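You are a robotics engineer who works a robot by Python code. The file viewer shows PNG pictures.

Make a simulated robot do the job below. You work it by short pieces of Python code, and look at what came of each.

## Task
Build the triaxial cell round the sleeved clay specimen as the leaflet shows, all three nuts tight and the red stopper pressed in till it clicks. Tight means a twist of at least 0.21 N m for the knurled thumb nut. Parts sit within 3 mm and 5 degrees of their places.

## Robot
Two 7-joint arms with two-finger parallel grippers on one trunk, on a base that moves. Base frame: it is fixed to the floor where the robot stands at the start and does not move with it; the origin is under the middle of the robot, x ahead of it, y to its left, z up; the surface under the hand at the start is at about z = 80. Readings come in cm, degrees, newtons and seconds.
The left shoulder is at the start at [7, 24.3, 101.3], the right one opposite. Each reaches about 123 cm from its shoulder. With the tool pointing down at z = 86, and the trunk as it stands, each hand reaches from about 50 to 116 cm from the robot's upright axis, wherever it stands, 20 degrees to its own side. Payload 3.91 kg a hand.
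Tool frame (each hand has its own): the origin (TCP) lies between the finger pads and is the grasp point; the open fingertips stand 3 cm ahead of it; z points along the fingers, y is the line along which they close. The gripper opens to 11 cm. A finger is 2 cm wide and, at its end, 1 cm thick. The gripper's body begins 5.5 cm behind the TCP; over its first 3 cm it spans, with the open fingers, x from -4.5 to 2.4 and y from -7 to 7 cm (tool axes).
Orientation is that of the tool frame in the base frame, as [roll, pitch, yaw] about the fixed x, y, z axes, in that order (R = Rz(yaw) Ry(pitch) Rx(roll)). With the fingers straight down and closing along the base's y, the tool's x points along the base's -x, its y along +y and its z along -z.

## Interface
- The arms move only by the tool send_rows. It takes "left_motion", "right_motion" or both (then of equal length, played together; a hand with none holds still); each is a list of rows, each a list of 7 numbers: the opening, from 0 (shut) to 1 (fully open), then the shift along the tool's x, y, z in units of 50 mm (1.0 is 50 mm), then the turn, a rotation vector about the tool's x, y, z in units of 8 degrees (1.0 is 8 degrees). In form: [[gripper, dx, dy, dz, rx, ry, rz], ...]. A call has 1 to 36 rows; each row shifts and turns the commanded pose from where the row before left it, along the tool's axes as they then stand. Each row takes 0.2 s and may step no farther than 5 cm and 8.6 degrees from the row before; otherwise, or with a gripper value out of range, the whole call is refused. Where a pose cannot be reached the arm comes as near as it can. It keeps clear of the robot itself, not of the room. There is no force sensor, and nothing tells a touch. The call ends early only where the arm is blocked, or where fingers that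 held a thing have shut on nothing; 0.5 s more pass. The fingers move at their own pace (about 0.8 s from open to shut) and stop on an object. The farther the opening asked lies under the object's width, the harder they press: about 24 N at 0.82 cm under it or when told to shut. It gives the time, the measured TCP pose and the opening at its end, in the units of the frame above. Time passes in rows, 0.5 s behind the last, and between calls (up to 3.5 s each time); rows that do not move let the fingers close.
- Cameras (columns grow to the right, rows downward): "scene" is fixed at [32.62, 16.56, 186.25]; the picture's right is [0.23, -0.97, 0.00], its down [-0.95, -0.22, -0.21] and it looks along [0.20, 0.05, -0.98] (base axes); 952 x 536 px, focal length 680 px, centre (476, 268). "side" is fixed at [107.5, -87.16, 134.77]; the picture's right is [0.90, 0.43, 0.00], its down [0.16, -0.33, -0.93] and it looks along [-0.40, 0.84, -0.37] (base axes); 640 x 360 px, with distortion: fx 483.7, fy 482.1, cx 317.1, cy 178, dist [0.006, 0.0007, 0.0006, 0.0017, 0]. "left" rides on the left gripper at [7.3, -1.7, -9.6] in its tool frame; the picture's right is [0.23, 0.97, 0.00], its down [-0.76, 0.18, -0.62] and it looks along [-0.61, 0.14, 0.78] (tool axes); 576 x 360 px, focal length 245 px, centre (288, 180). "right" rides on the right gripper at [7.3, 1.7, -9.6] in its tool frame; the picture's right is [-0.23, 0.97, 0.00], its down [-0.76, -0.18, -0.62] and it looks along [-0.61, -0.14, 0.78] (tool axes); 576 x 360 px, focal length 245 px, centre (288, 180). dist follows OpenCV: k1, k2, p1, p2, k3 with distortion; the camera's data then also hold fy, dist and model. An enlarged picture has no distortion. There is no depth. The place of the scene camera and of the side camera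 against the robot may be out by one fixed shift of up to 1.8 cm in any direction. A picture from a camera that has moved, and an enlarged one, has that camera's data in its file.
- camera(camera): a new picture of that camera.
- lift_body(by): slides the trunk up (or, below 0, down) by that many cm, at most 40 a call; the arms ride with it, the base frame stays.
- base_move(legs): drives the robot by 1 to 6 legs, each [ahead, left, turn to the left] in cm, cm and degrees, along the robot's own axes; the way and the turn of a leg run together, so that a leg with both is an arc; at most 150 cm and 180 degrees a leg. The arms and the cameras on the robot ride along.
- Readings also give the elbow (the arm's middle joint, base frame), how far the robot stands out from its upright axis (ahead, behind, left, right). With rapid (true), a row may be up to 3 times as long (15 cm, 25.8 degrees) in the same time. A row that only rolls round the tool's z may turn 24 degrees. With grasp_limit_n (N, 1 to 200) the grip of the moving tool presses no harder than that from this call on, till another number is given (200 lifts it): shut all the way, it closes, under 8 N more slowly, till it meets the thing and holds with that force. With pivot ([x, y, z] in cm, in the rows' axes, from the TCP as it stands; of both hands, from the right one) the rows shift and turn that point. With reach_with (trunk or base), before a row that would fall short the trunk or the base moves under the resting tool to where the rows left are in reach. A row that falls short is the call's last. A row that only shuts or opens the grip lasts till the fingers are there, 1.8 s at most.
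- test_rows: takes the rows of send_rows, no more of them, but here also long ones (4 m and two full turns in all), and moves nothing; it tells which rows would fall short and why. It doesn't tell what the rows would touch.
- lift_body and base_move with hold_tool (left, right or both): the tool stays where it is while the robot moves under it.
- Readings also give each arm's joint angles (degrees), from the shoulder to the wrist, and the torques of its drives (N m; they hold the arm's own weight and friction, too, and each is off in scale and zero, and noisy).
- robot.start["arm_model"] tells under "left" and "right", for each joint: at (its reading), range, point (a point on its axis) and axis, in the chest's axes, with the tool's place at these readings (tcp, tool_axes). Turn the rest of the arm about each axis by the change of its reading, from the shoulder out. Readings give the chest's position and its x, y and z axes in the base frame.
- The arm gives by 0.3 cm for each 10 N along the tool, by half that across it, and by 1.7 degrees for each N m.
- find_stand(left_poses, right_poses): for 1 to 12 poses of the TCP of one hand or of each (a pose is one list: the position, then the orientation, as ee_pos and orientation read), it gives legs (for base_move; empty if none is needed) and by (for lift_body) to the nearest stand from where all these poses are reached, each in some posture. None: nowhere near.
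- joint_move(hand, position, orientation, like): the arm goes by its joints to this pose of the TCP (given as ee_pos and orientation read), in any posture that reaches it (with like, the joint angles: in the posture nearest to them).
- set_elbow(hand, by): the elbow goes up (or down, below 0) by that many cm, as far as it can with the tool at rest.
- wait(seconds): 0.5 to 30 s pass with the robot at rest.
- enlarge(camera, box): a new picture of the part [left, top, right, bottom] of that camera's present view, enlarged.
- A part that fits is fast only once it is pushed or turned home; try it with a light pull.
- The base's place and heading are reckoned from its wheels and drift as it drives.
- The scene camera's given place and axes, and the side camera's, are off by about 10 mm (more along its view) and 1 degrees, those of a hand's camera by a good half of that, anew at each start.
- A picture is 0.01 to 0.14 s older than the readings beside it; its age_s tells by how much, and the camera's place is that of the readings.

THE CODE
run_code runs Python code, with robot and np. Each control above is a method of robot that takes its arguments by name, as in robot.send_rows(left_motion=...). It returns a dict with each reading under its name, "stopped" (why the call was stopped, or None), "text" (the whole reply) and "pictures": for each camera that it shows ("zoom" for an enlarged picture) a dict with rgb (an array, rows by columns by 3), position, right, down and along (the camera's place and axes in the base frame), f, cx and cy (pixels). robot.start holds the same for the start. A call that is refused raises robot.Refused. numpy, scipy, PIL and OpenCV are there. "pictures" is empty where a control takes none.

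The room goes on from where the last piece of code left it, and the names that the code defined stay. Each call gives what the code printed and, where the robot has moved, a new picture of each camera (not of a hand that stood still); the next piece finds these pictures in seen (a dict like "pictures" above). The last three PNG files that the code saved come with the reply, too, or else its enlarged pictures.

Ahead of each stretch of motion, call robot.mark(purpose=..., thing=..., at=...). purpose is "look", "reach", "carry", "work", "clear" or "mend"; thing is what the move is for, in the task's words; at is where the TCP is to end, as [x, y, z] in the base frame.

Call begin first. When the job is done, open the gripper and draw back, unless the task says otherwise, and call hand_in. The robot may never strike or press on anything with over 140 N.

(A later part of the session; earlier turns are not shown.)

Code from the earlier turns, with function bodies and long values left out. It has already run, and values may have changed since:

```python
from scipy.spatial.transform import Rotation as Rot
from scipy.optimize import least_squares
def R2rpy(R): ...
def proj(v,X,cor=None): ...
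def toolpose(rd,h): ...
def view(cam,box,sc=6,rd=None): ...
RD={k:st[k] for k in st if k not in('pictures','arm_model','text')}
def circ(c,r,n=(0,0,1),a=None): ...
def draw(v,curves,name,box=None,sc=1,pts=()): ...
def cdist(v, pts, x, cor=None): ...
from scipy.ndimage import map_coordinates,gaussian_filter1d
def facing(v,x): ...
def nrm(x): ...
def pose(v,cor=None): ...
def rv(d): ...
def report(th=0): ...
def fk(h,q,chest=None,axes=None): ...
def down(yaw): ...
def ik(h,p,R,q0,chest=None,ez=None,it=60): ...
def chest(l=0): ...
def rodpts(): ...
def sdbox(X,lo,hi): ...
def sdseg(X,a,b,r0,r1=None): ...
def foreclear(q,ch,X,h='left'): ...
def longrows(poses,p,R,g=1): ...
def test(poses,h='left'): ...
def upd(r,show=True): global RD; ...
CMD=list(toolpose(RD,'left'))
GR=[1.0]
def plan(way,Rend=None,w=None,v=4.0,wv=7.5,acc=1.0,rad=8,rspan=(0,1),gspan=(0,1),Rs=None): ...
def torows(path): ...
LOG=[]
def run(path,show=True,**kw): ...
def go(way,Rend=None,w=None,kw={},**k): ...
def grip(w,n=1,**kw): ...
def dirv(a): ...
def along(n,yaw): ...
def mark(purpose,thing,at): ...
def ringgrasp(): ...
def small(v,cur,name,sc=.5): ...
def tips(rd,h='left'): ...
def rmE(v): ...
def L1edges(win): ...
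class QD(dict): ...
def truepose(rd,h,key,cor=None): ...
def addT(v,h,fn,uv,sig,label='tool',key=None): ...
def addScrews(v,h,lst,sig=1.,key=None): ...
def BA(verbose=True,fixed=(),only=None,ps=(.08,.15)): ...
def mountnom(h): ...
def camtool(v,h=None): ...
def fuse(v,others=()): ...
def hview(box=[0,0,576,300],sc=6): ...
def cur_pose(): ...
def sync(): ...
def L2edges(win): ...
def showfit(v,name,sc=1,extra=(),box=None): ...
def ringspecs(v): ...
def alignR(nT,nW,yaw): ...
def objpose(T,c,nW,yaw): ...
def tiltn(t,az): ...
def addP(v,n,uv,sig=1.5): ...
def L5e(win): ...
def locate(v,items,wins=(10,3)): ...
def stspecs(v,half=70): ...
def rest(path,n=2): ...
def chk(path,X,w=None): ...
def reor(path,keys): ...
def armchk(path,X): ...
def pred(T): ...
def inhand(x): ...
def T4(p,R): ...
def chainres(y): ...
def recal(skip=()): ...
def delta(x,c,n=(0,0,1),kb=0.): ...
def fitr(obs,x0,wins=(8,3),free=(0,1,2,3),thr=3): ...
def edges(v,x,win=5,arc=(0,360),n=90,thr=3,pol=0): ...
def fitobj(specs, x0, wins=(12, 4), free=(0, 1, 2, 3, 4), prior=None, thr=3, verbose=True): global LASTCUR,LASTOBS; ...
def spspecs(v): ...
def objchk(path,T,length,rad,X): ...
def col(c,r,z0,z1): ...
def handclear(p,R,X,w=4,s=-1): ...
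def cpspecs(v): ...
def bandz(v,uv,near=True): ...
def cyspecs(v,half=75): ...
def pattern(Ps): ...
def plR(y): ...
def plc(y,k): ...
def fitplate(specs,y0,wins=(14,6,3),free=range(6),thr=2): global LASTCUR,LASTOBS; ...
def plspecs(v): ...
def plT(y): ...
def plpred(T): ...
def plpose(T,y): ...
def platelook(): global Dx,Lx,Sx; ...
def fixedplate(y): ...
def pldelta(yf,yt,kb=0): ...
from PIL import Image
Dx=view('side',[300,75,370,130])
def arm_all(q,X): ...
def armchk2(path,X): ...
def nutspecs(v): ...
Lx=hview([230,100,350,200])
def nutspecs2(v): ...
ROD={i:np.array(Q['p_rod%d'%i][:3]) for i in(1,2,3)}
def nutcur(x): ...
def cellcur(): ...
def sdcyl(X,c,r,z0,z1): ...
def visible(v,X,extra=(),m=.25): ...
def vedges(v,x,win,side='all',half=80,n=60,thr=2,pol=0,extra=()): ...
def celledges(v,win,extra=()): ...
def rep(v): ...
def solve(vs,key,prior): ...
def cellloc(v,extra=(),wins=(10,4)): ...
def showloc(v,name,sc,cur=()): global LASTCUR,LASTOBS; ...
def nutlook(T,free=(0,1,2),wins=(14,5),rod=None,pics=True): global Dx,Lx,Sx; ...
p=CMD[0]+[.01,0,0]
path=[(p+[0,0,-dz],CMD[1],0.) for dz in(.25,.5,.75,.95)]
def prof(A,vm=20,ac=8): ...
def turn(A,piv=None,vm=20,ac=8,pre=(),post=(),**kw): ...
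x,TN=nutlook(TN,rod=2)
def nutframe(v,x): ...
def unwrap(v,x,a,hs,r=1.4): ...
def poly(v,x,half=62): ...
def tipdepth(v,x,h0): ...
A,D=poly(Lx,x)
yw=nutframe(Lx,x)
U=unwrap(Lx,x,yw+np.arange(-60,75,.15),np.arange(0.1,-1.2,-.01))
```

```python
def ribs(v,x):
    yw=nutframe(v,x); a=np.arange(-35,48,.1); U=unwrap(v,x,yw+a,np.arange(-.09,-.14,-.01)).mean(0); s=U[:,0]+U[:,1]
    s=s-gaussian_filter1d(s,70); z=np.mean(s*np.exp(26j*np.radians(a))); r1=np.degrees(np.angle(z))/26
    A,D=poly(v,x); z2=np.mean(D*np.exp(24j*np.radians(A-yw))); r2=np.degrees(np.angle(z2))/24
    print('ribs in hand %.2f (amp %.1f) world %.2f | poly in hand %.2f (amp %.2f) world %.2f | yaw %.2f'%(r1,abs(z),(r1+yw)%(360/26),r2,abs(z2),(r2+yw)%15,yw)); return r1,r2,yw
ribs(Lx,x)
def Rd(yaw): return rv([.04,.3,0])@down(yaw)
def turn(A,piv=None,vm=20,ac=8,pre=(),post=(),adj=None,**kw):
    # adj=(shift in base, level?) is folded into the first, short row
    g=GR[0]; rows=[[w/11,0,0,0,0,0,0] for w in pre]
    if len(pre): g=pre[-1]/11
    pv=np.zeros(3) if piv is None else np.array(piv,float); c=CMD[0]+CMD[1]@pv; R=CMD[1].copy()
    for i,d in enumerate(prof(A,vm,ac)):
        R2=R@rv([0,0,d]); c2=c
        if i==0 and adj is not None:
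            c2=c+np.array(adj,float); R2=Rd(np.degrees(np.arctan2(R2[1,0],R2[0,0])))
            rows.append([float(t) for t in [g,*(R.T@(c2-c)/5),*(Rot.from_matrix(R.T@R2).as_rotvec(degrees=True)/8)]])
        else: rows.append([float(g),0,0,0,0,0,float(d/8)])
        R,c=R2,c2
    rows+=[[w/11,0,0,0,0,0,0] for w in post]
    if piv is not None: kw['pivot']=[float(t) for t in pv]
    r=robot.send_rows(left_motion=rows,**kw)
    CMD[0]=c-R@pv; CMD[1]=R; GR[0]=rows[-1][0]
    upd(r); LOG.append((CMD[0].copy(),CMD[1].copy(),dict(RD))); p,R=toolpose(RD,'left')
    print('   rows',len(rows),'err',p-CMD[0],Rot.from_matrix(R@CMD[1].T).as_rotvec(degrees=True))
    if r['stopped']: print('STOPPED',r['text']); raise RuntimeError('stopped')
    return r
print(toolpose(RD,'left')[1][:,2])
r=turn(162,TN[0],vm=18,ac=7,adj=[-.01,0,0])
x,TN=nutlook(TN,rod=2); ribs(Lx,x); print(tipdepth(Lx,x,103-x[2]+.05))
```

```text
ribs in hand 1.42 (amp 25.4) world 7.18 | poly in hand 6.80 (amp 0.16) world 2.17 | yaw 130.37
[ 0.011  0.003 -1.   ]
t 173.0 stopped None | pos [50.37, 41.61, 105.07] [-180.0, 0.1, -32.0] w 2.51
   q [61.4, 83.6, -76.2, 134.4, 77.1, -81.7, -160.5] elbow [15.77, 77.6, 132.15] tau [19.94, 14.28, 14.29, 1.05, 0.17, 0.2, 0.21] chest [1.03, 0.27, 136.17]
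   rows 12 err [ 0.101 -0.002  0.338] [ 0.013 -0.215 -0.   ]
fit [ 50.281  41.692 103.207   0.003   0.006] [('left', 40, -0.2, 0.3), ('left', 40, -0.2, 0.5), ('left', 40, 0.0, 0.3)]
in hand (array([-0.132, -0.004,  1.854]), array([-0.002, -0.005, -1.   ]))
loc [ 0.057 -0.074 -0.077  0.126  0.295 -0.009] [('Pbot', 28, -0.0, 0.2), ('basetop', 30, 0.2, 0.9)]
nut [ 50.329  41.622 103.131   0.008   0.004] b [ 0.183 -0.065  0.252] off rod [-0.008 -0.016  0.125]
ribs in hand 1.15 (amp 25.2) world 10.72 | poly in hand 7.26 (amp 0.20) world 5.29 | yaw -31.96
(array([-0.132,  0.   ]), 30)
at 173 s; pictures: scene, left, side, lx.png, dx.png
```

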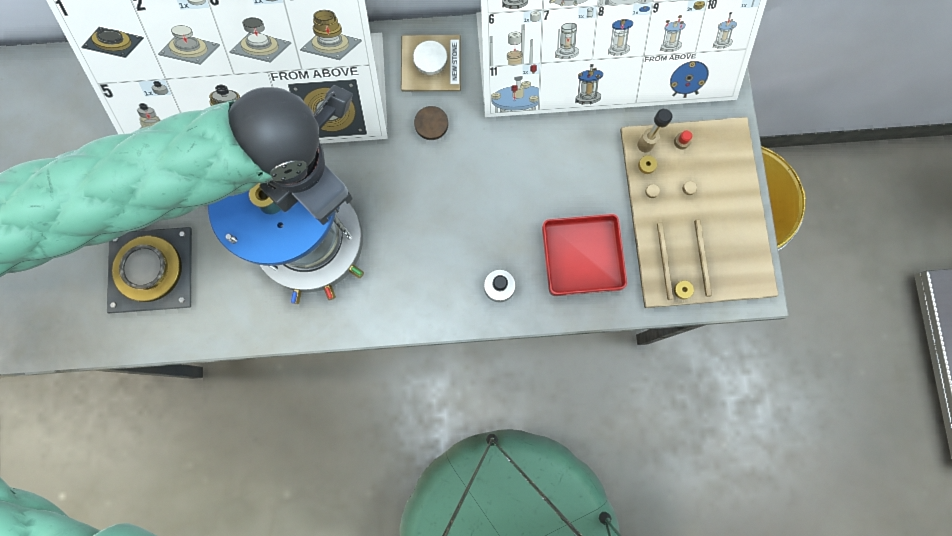

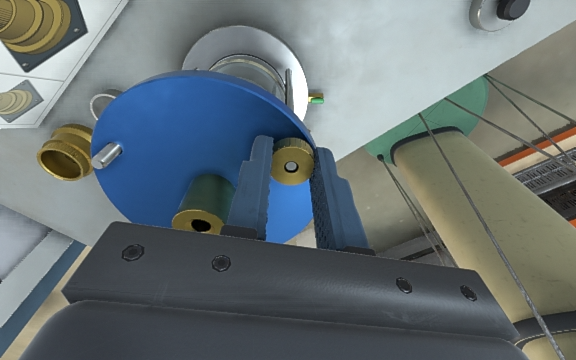

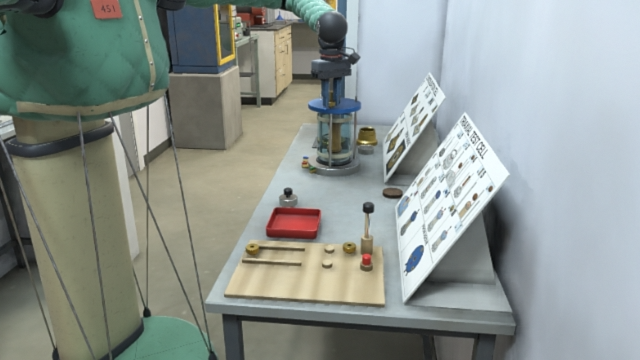

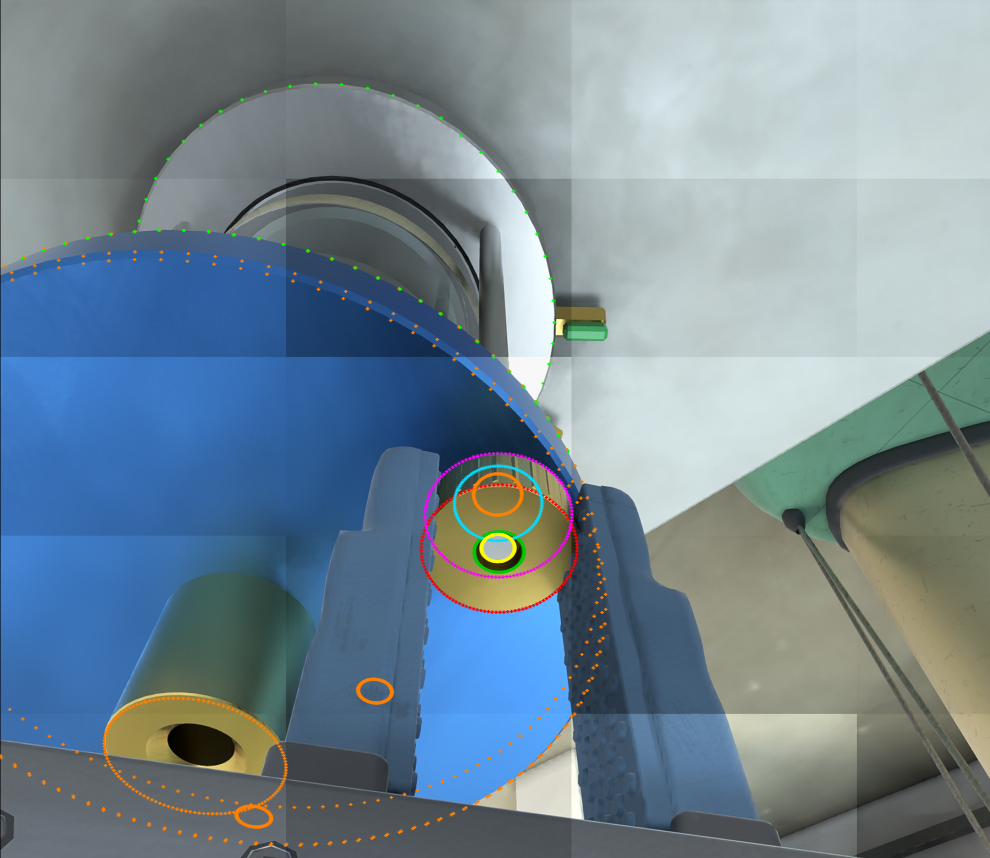

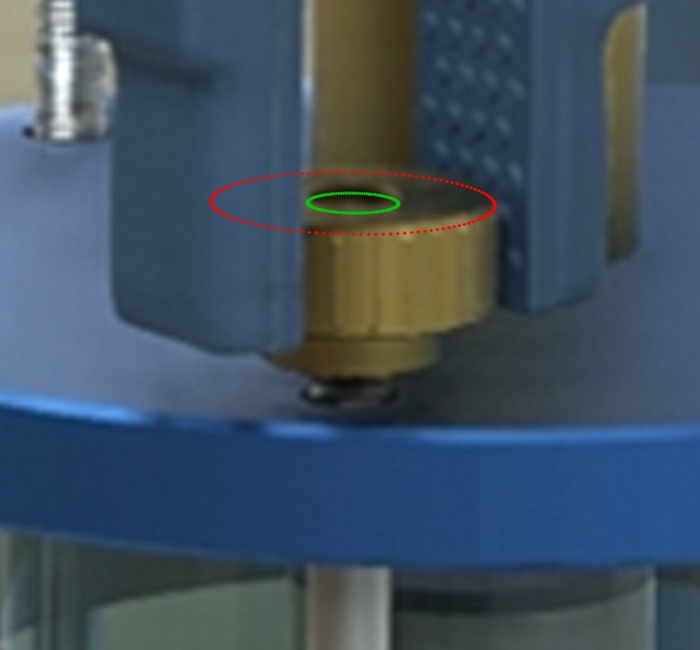

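```python
sh=CMD[1]@np.array([TN[0][0],TN[0][1],0])+[0,.01,.05]
r=turn(-326,None,vm=23.5,ac=9,pre=[3.8],adj=sh)
def nutlook2(T,rod,h0,pic=True):
    global Lx,Dx
    Lx=hview([250,120,335,200])
    x=fitobj(nutspecs2(Lx),pred(T),wins=(16,5,3),free=(0,1,2),verbose=False); T=inhand(x); ribs(Lx,x); td=tipdepth(Lx,x,h0); print('tip',td)
    if pic:
        Dx=view('side',[300,75,370,130]); c=proj(Dx,ROD[rod]); draw(Dx,[],'dx.png',sc=5,box=[c[0]-70,c[1]-40,c[0]+70,c[1]+90]); showfit(Lx,'lx.png',1.5,[circ(x[:3]+[0,0,td[0][0]],.302)])
    return x,T,td[0][0]
x,TN,td=nutlook2((np.array([0,0,1.78]),np.array([0,0,-1.])),2,-.13)
```

```text
t 177.2 stopped None | pos [50.3, 41.69, 104.75] [180.0, -0.1, -66.2] w 3.83
   q [55.8, 83.7, -70.6, 134.6, 76.7, -81.8, 165.0] elbow [15.52, 77.55, 132.1] tau [22.7, 19.53, 15.73, 1.34, 0.08, 0.13, 0.09] chest [1.02, 0.36, 136.19]
   rows 18 err [ 0.141 -0.005 -0.033] [-0.132 -0.34  -0.2  ]
in hand (array([ 0.022, -0.032,  1.617]), array([ 0., -0., -1.]))
ribs in hand -6.06 (amp 13.7) world 10.87 | poly in hand -3.70 (amp 0.11) world 5.15 | yaw -66.15
tip (array([-0.139, -0.001]), 30)
at 177 s; pictures: scene, left, side, dx.png, lx.png
```

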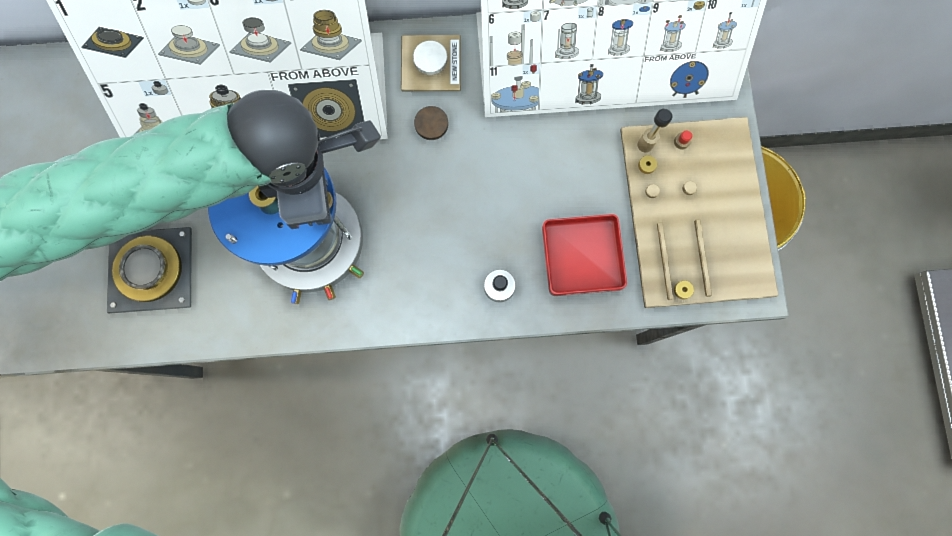

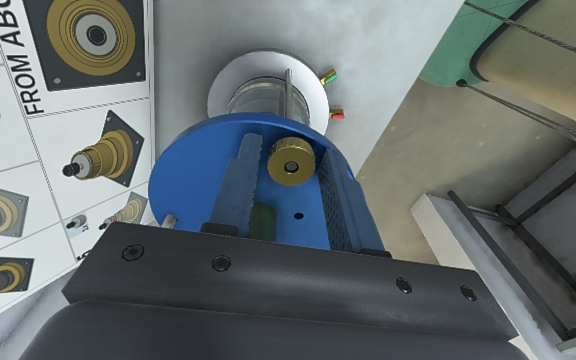

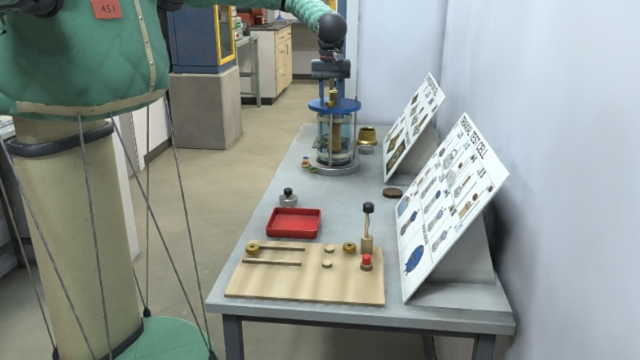

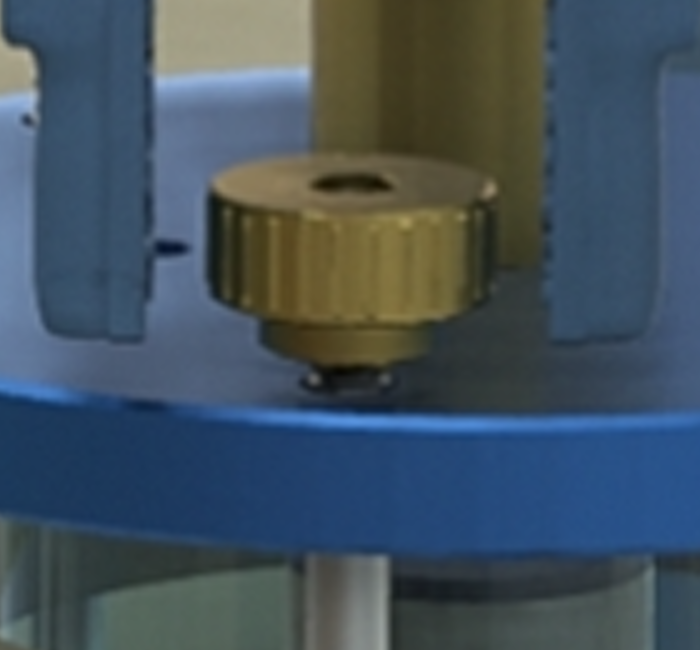

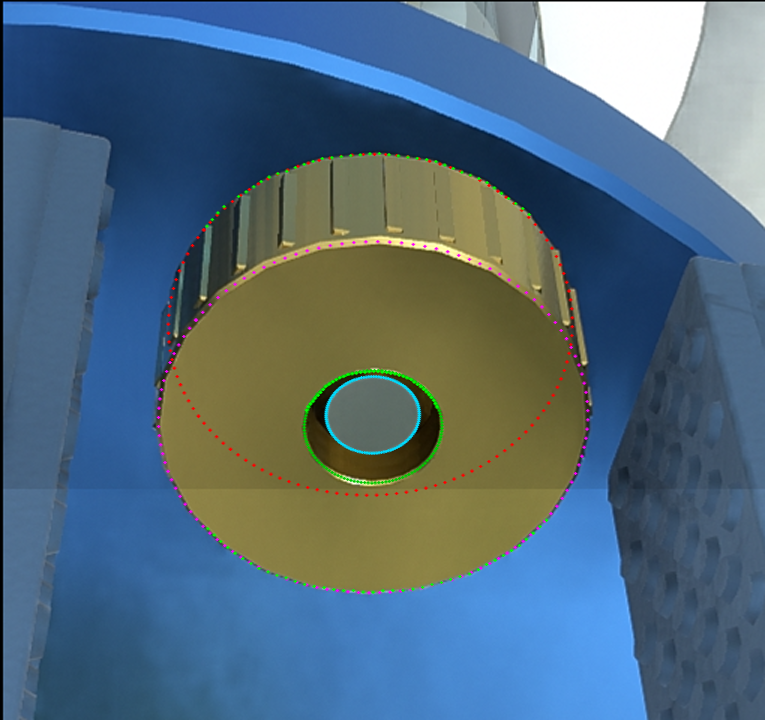

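```python
r=turn(330,None,vm=22,ac=8,pre=[0])
x,TN,td=nutlook2(TN,2,td+.11)
```

```text
t 181.7 stopped None | pos [50.4, 41.72, 104.58] [180.0, 0.0, -36.4] w 2.54
   q [61.4, 83.7, -76.8, 134.5, 76.6, -81.3, -164.8] elbow [15.76, 77.81, 132.56] tau [25.25, 18.25, 18.89, 0.88, -0.16, -0.11, 0.17] chest [1.13, 0.3, 136.35]
   rows 19 err [ 0.241  0.025 -0.203] [-0.041 -0.3   -0.4  ]
in hand (array([ 0.003, -0.   ,  1.654]), array([ 0.,  0., -1.]))
ribs in hand 5.03 (amp 16.8) world 10.33 | poly in hand 7.27 (amp 0.15) world 1.04 | yaw -36.23
tip (array([-0.022,  0.001]), 30)
at 182 s; pictures: scene, left, side, dx.png, lx.png
```

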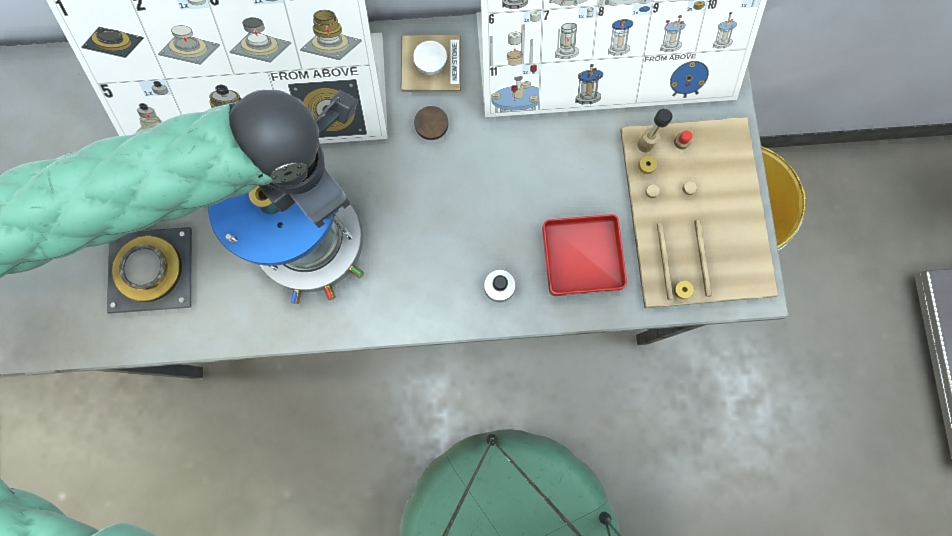

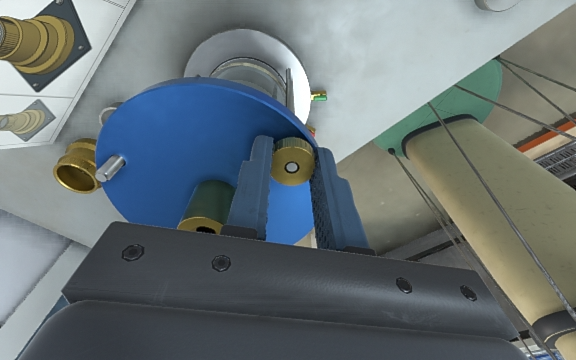

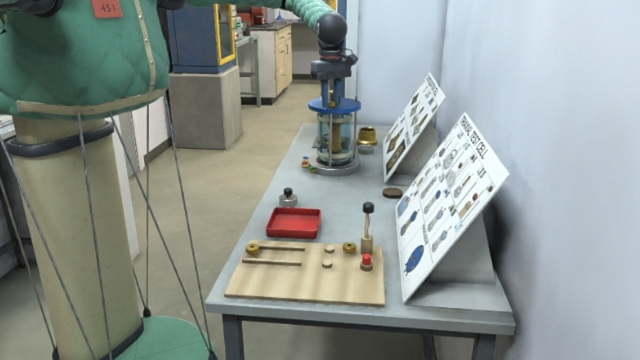

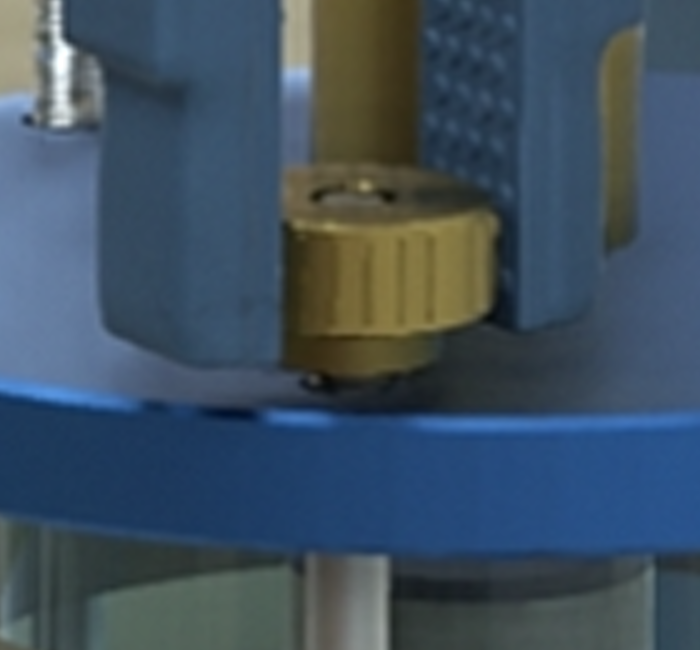

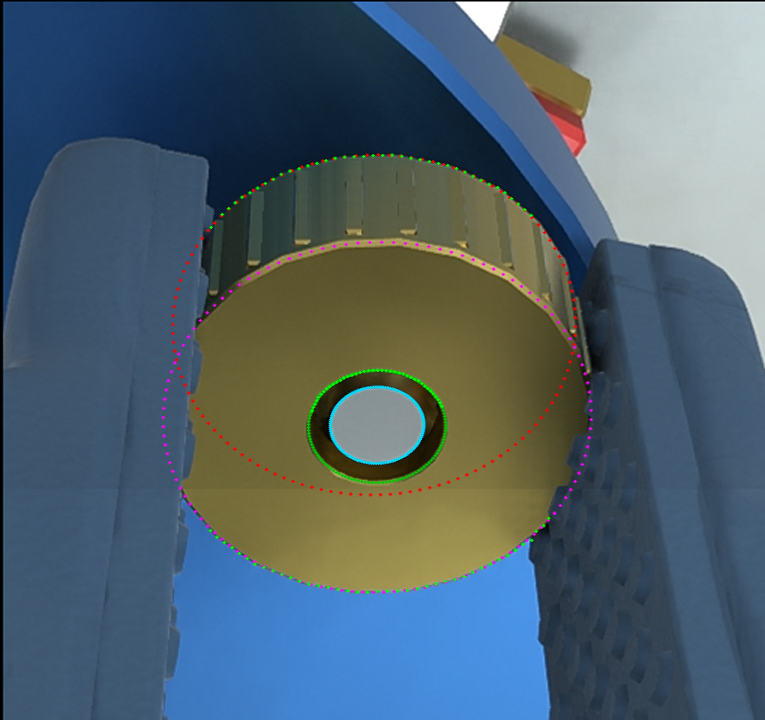

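```python
def strokes(seq,**kw):
    # seq: ('g',w) | ('t',A,vm,ac,adj)
    g=GR[0]; rows=[]; c=CMD[0].copy(); R=CMD[1].copy()
    for s in seq:
        if s[0]=='g': g=s[1]/11; rows.append([g,0,0,0,0,0,0]); continue
        _,A,vm,ac,adj=s
        for i,d in enumerate(prof(A,vm,ac) if np.ndim(A)==0 else A):
            R2=R@rv([0,0,d]); c2=c
            if i==0 and adj is not None:
                c2=c+np.array(adj,float); R2=Rd(np.degrees(np.arctan2(R2[1,0],R2[0,0])))
                rows.append([float(t) for t in [g,*(R.T@(c2-c)/5),*(Rot.from_matrix(R.T@R2).as_rotvec(degrees=True)/8)]])
            else: rows.append([float(g),0,0,0,0,0,float(d/8)])
            R,c=R2,c2
    r=robot.send_rows(left_motion=rows,**kw)
    CMD[0]=c; CMD[1]=R; GR[0]=g
    upd(r); LOG.append((CMD[0].copy(),CMD[1].copy(),dict(RD))); p,R=toolpose(RD,'left')
    print('   rows',len(rows),'err',p-CMD[0],Rot.from_matrix(R@CMD[1].T).as_rotvec(degrees=True))
    if r['stopped']: print('STOPPED',r['text']); raise RuntimeError('stopped')
    return r
print(len(prof(330,23.5,10)))
r=strokes([('g',3.8),('t',-331,23.5,10,[0,0,-.08]),('g',0),('t',332,23.5,10,None)])
x,TN,td=nutlook2(TN,2,td+.11)
```

```text
16
t 190.1 stopped None | pos [50.43, 41.69, 104.53] [180.0, -0.3, -37.4] w 2.69
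   q [61.4, 83.9, -76.7, 134.7, 76.6, -80.8, -166.1] elbow [15.69, 77.52, 132.46] tau [22.86, 18.93, 17.4, 2.2, 0.38, -0.61, 0.3] chest [1.14, 0.27, 136.1]
   rows 36 err [ 0.271 -0.005 -0.173] [-0.222 -0.539 -0.399]
in hand (array([-0.057, -0.004,  1.701]), array([ 0., -0., -1.]))
ribs in hand 6.82 (amp 16.9) world 10.93 | poly in hand 6.58 (amp 0.18) world 14.15 | yaw -37.43
tip (array([ 0.084, -0.   ]), 30)
at 190 s; pictures: scene, side, dx.png, lx.png
```

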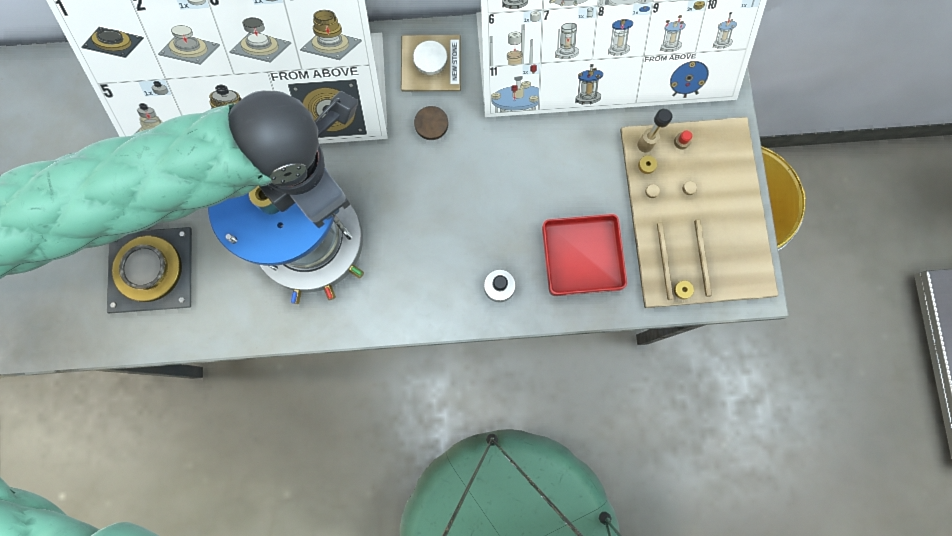

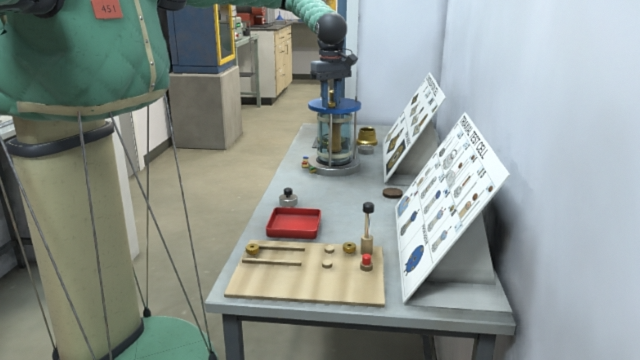

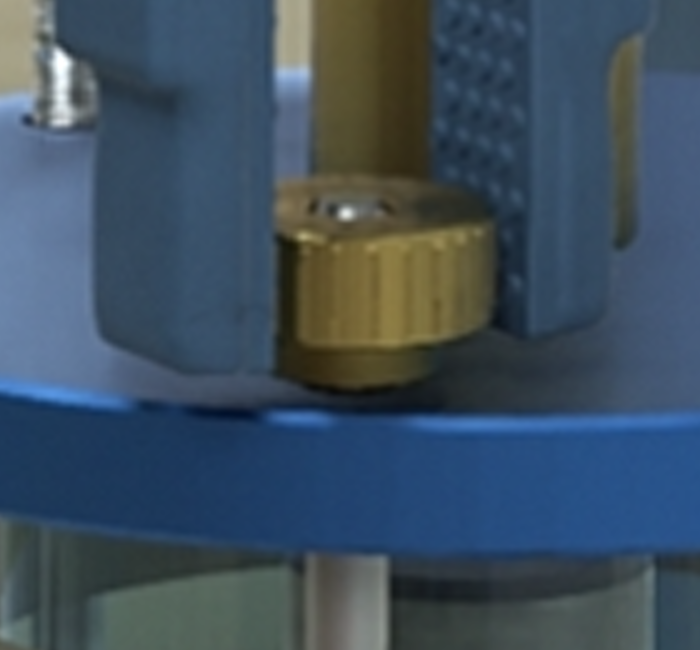

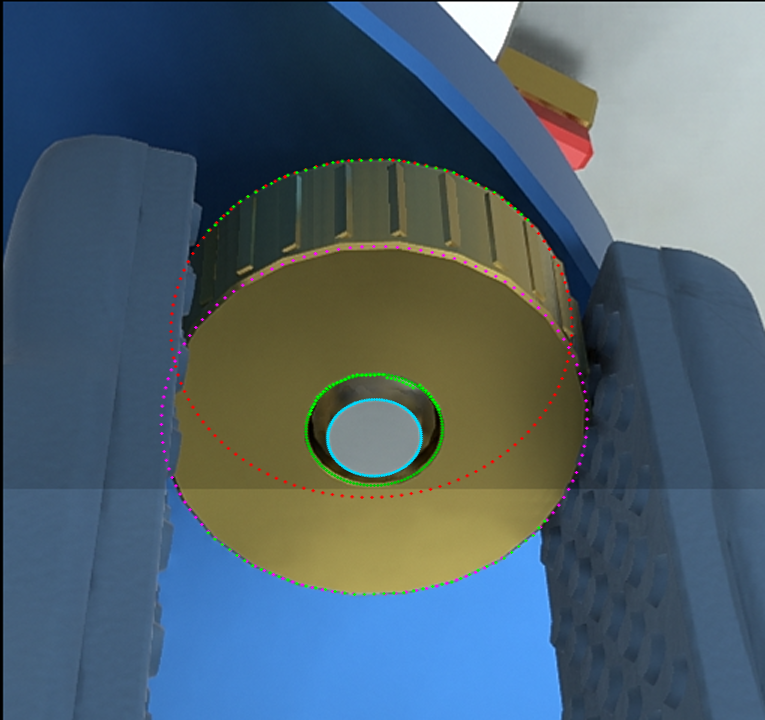

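```python
r=strokes([('g',3.8),('t',-332,23.5,10,[0.02,0,-.06]),('g',0),('t',240,22,8,None)])
x,TN,td=nutlook2(TN,2,td+.08)
```

```text
t 198.0 stopped None | pos [50.24, 41.73, 104.59] [-180.0, 0.2, 54.6] w 2.68
   q [58.3, 83.6, -73.6, 134.4, 76.7, -81.4, -74.1] elbow [15.84, 77.64, 132.42] tau [24.17, 20.5, 19.32, 0.82, -0.51, -0.51, 0.21] chest [1.09, 0.31, 136.32]
   rows 33 err [ 0.061  0.035 -0.053] [-0.204 -0.185 -0.399]
in hand (array([ 0.046, -0.003,  1.703]), array([ 0., -0., -1.]))
ribs in hand 5.66 (amp 34.5) world 4.90 | poly in hand 3.54 (amp 0.15) world 13.16 | yaw 54.62
tip (array([ 0.17, -0.  ]), 30)
at 198 s; pictures: scene, left, side, dx.png, lx.png
```

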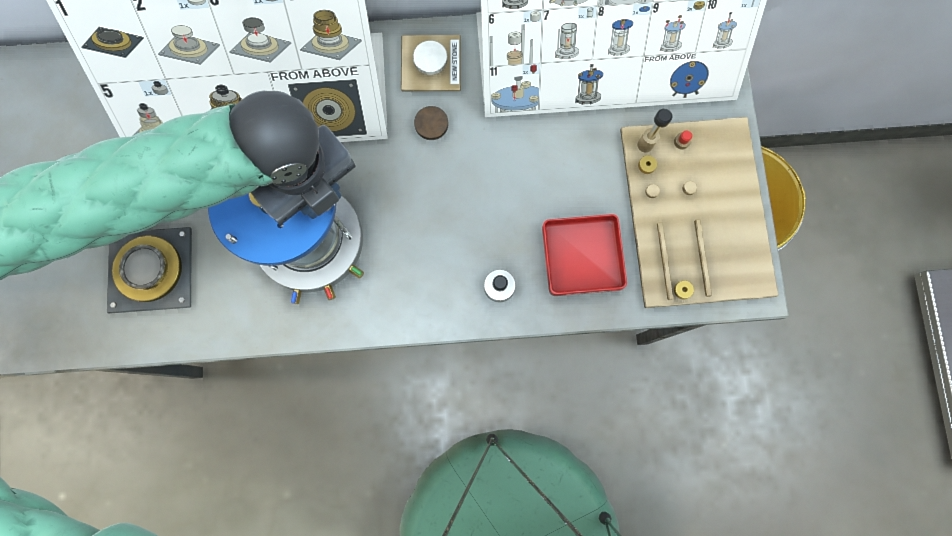

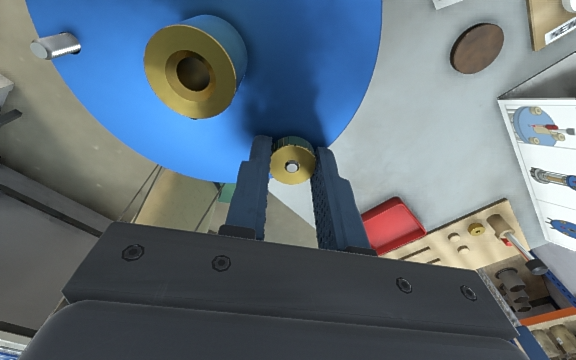

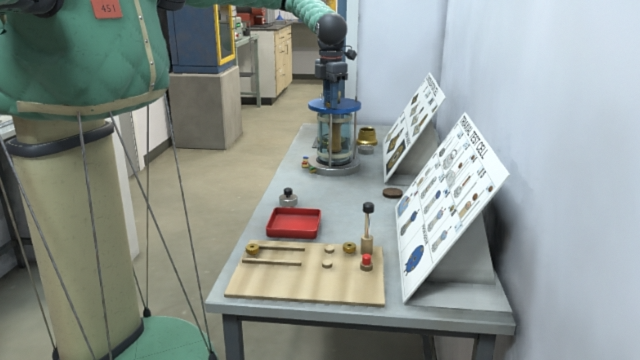

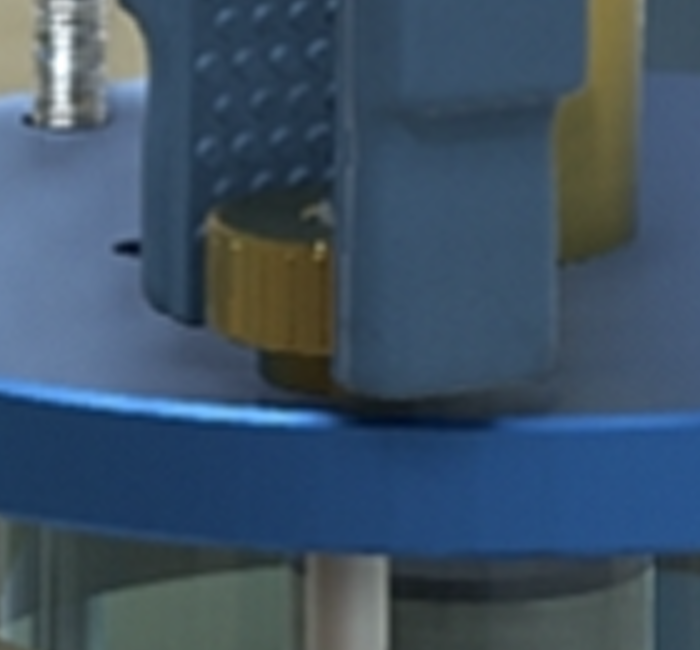

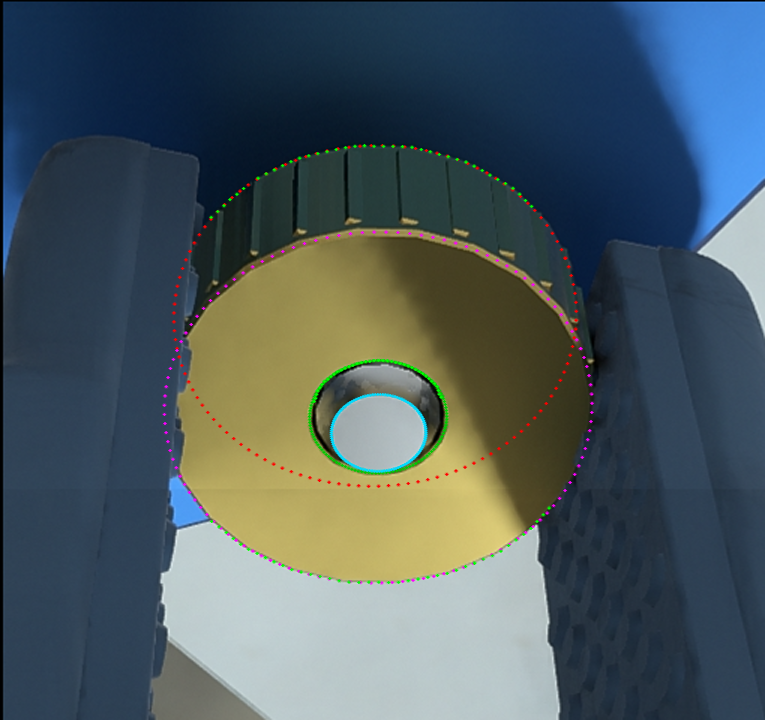

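```python
r=strokes([('t',92,14,6,None)])
x,TN,td=nutlook2(TN,2,td+.02)
```

```text
t 200.1 stopped None | pos [50.25, 41.67, 104.46] [179.7, 0.2, -37.5] w 2.67
   q [60.7, 83.5, -76.0, 134.4, 76.7, -81.5, -166.1] elbow [15.5, 77.69, 132.72] tau [25.31, 14.63, 19.65, 3.05, 0.11, 0.74, 0.23] chest [1.08, 0.44, 136.21]
   rows 9 err [ 0.071 -0.025 -0.183] [-0.159  0.041 -0.498]
in hand (array([0.032, 0.   , 1.729]), array([ 0., -0., -1.]))
ribs in hand 4.78 (amp 18.5) world 8.83 | poly in hand 2.65 (amp 0.16) world 10.16 | yaw -37.49
tip (array([0.208, 0.   ]), 30)
at 200 s; pictures: scene, left, side, dx.png, lx.png
```

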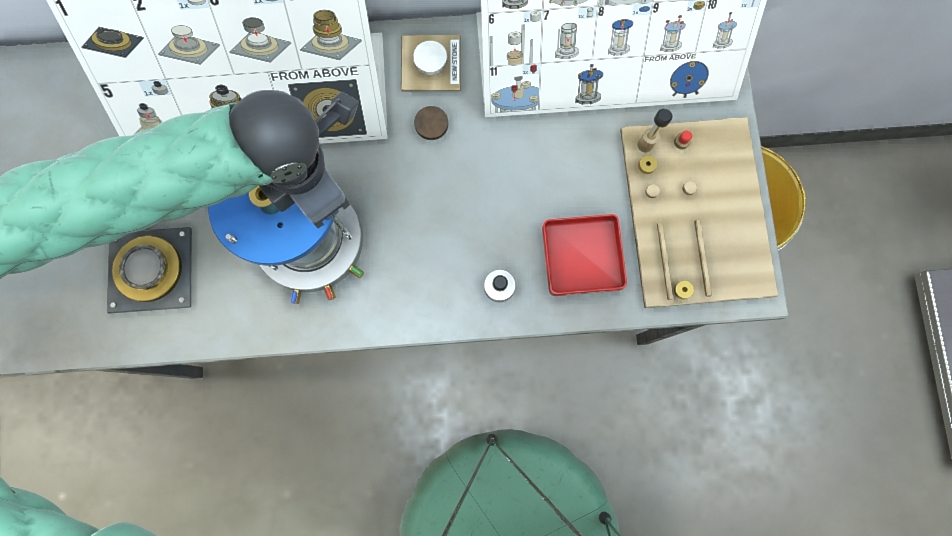

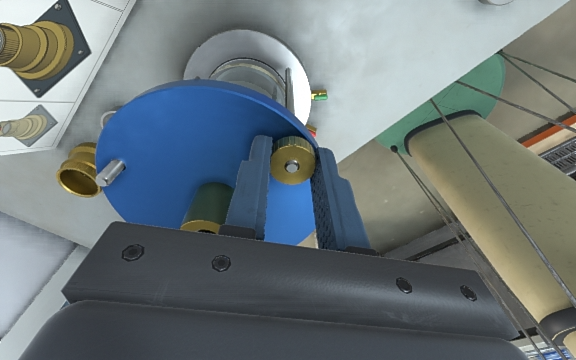

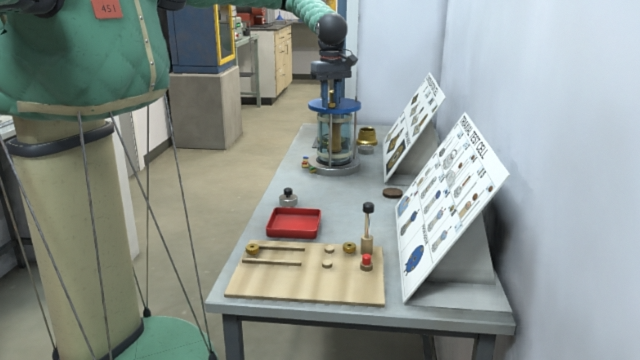

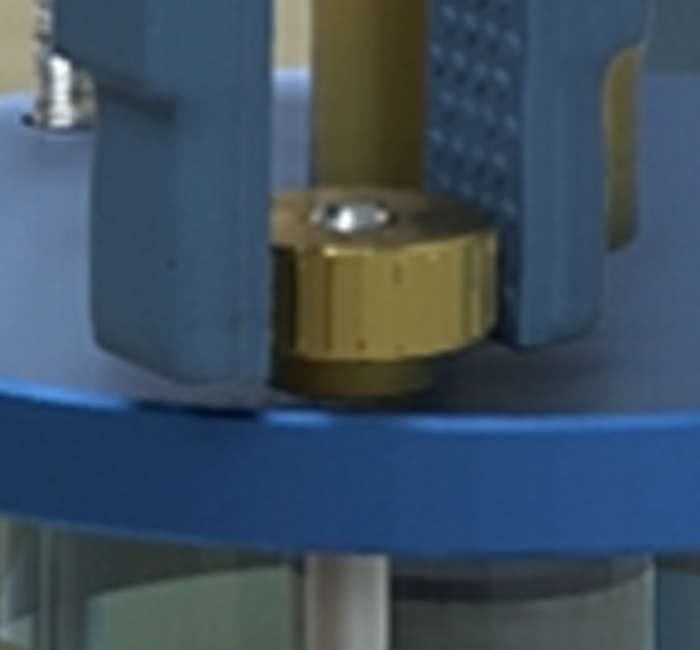

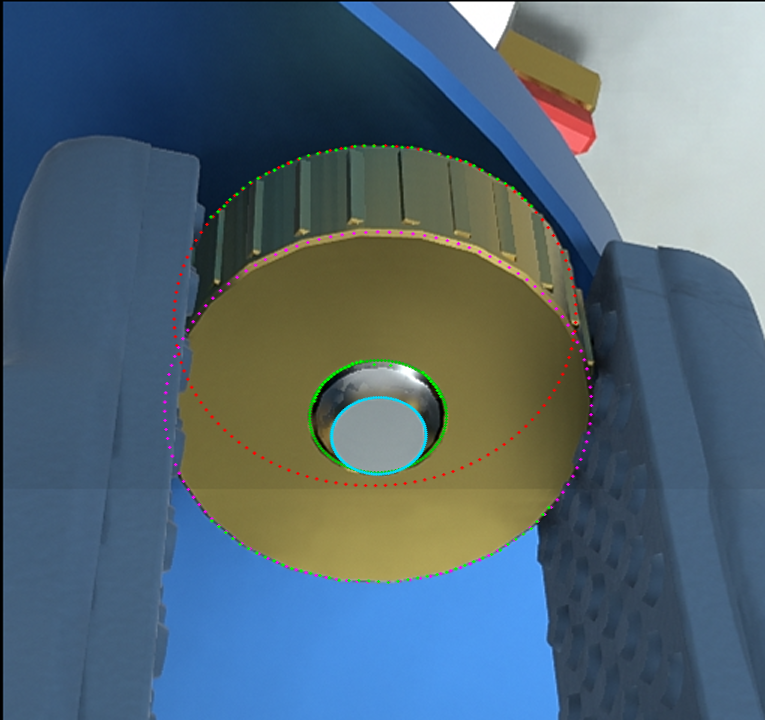

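```python
r=strokes([('g',3.8),('t',-266,23.5,10,[0.0,0,-.1]),('g',0),('t',70,14,6,None)])
x,TN,td=nutlook2(TN,2,td+.02)
print('no slip predicts',(4.78-266)%13.846,(2.65-266)%15)
```

```text
t 206.1 stopped None | pos [50.29, 41.64, 104.42] [-180.0, -0.2, 158.7] w 2.68
   q [60.4, 83.6, -75.7, 134.4, 76.7, -81.5, 30.1] elbow [15.81, 77.69, 132.07] tau [25.16, 16.58, 20.69, 1.18, -0.3, 0.49, 0.25] chest [1.08, 0.39, 136.16]
   rows 23 err [ 0.111 -0.055 -0.123] [ 0.031 -0.113 -0.299]
in hand (array([ 0.001, -0.004,  1.688]), array([ 0., -0., -1.]))
ribs in hand 0.82 (amp 28.8) world 7.27 | poly in hand 5.77 (amp 0.19) world 14.53 | yaw 158.75
tip (array([0.226, 0.001]), 30)
no slip predicts 1.8539999999999743 6.649999999999977
at 206 s; pictures: scene, left, side, dx.png, lx.png
```

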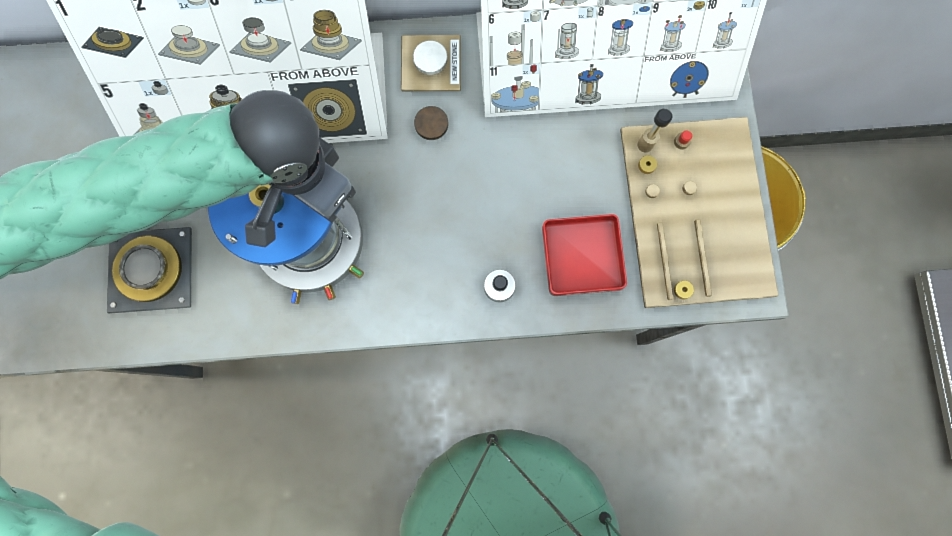

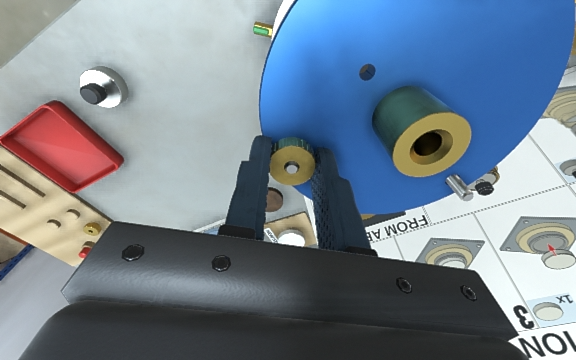

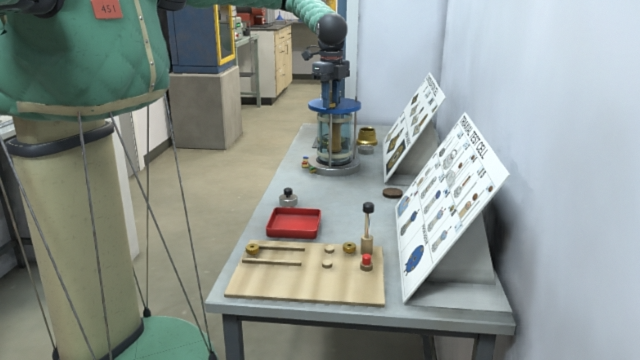

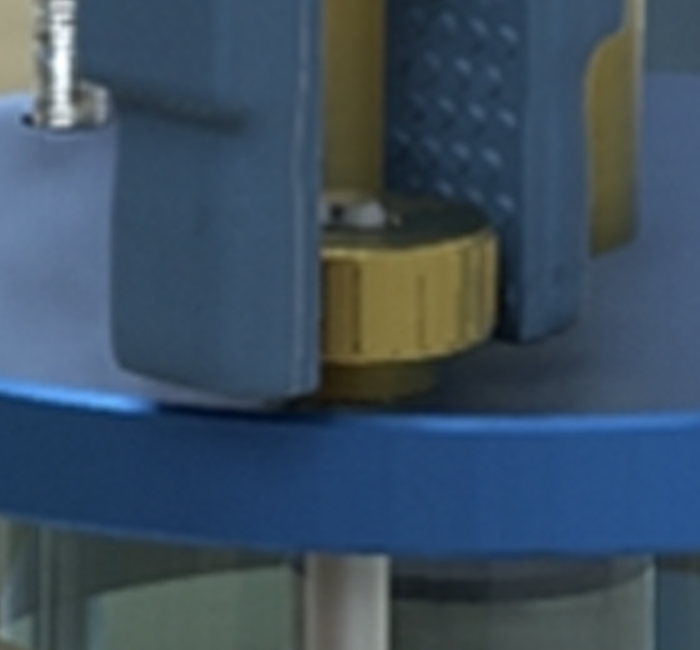

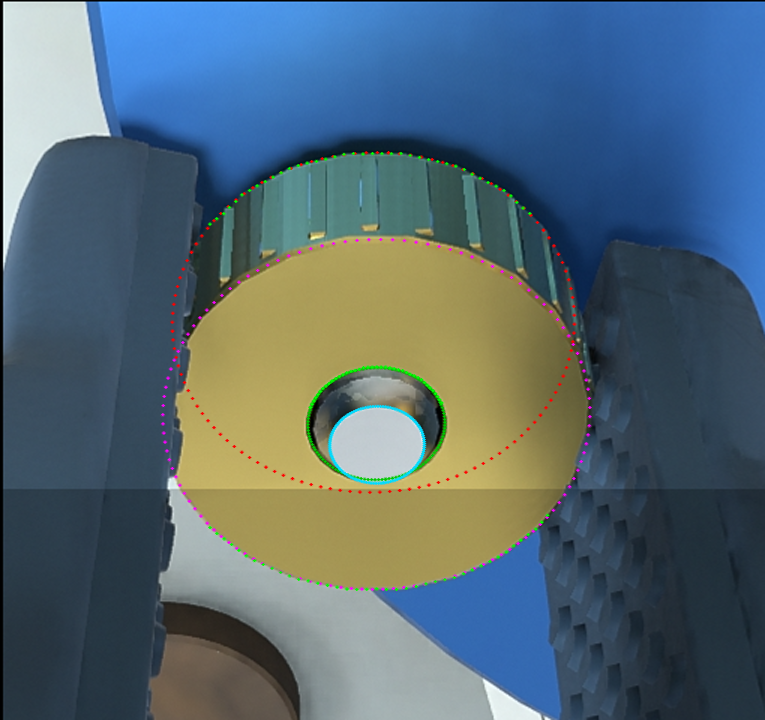

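```python
r=strokes([('t',60,12,6,None)])
x,TN,td=nutlook2(TN,2,td+.02,pic=False)
```

```text
t 207.9 stopped None | pos [50.35, 41.68, 104.48] [-179.9, -0.1, 98.6] w 2.68
   q [59.2, 83.6, -74.6, 134.5, 76.5, -81.5, -29.8] elbow [15.76, 77.59, 132.25] tau [25.09, 19.74, 19.95, -0.02, -0.14, 0.06, 0.15] chest [1.05, 0.32, 136.04]
   rows 7 err [ 0.171 -0.015 -0.063] [ 0.042 -0.186 -0.399]
in hand (array([-0.014,  0.   ,  1.717]), array([ 0.,  0., -1.]))
ribs in hand 0.29 (amp 24.7) world 2.08 | poly in hand 4.74 (amp 0.16) world 13.46 | yaw 98.72
tip (array([0.255, 0.002]), 30)
at 208 s; pictures: scene, left, side, 1559_zoom.png, 1560_zoom.png
```

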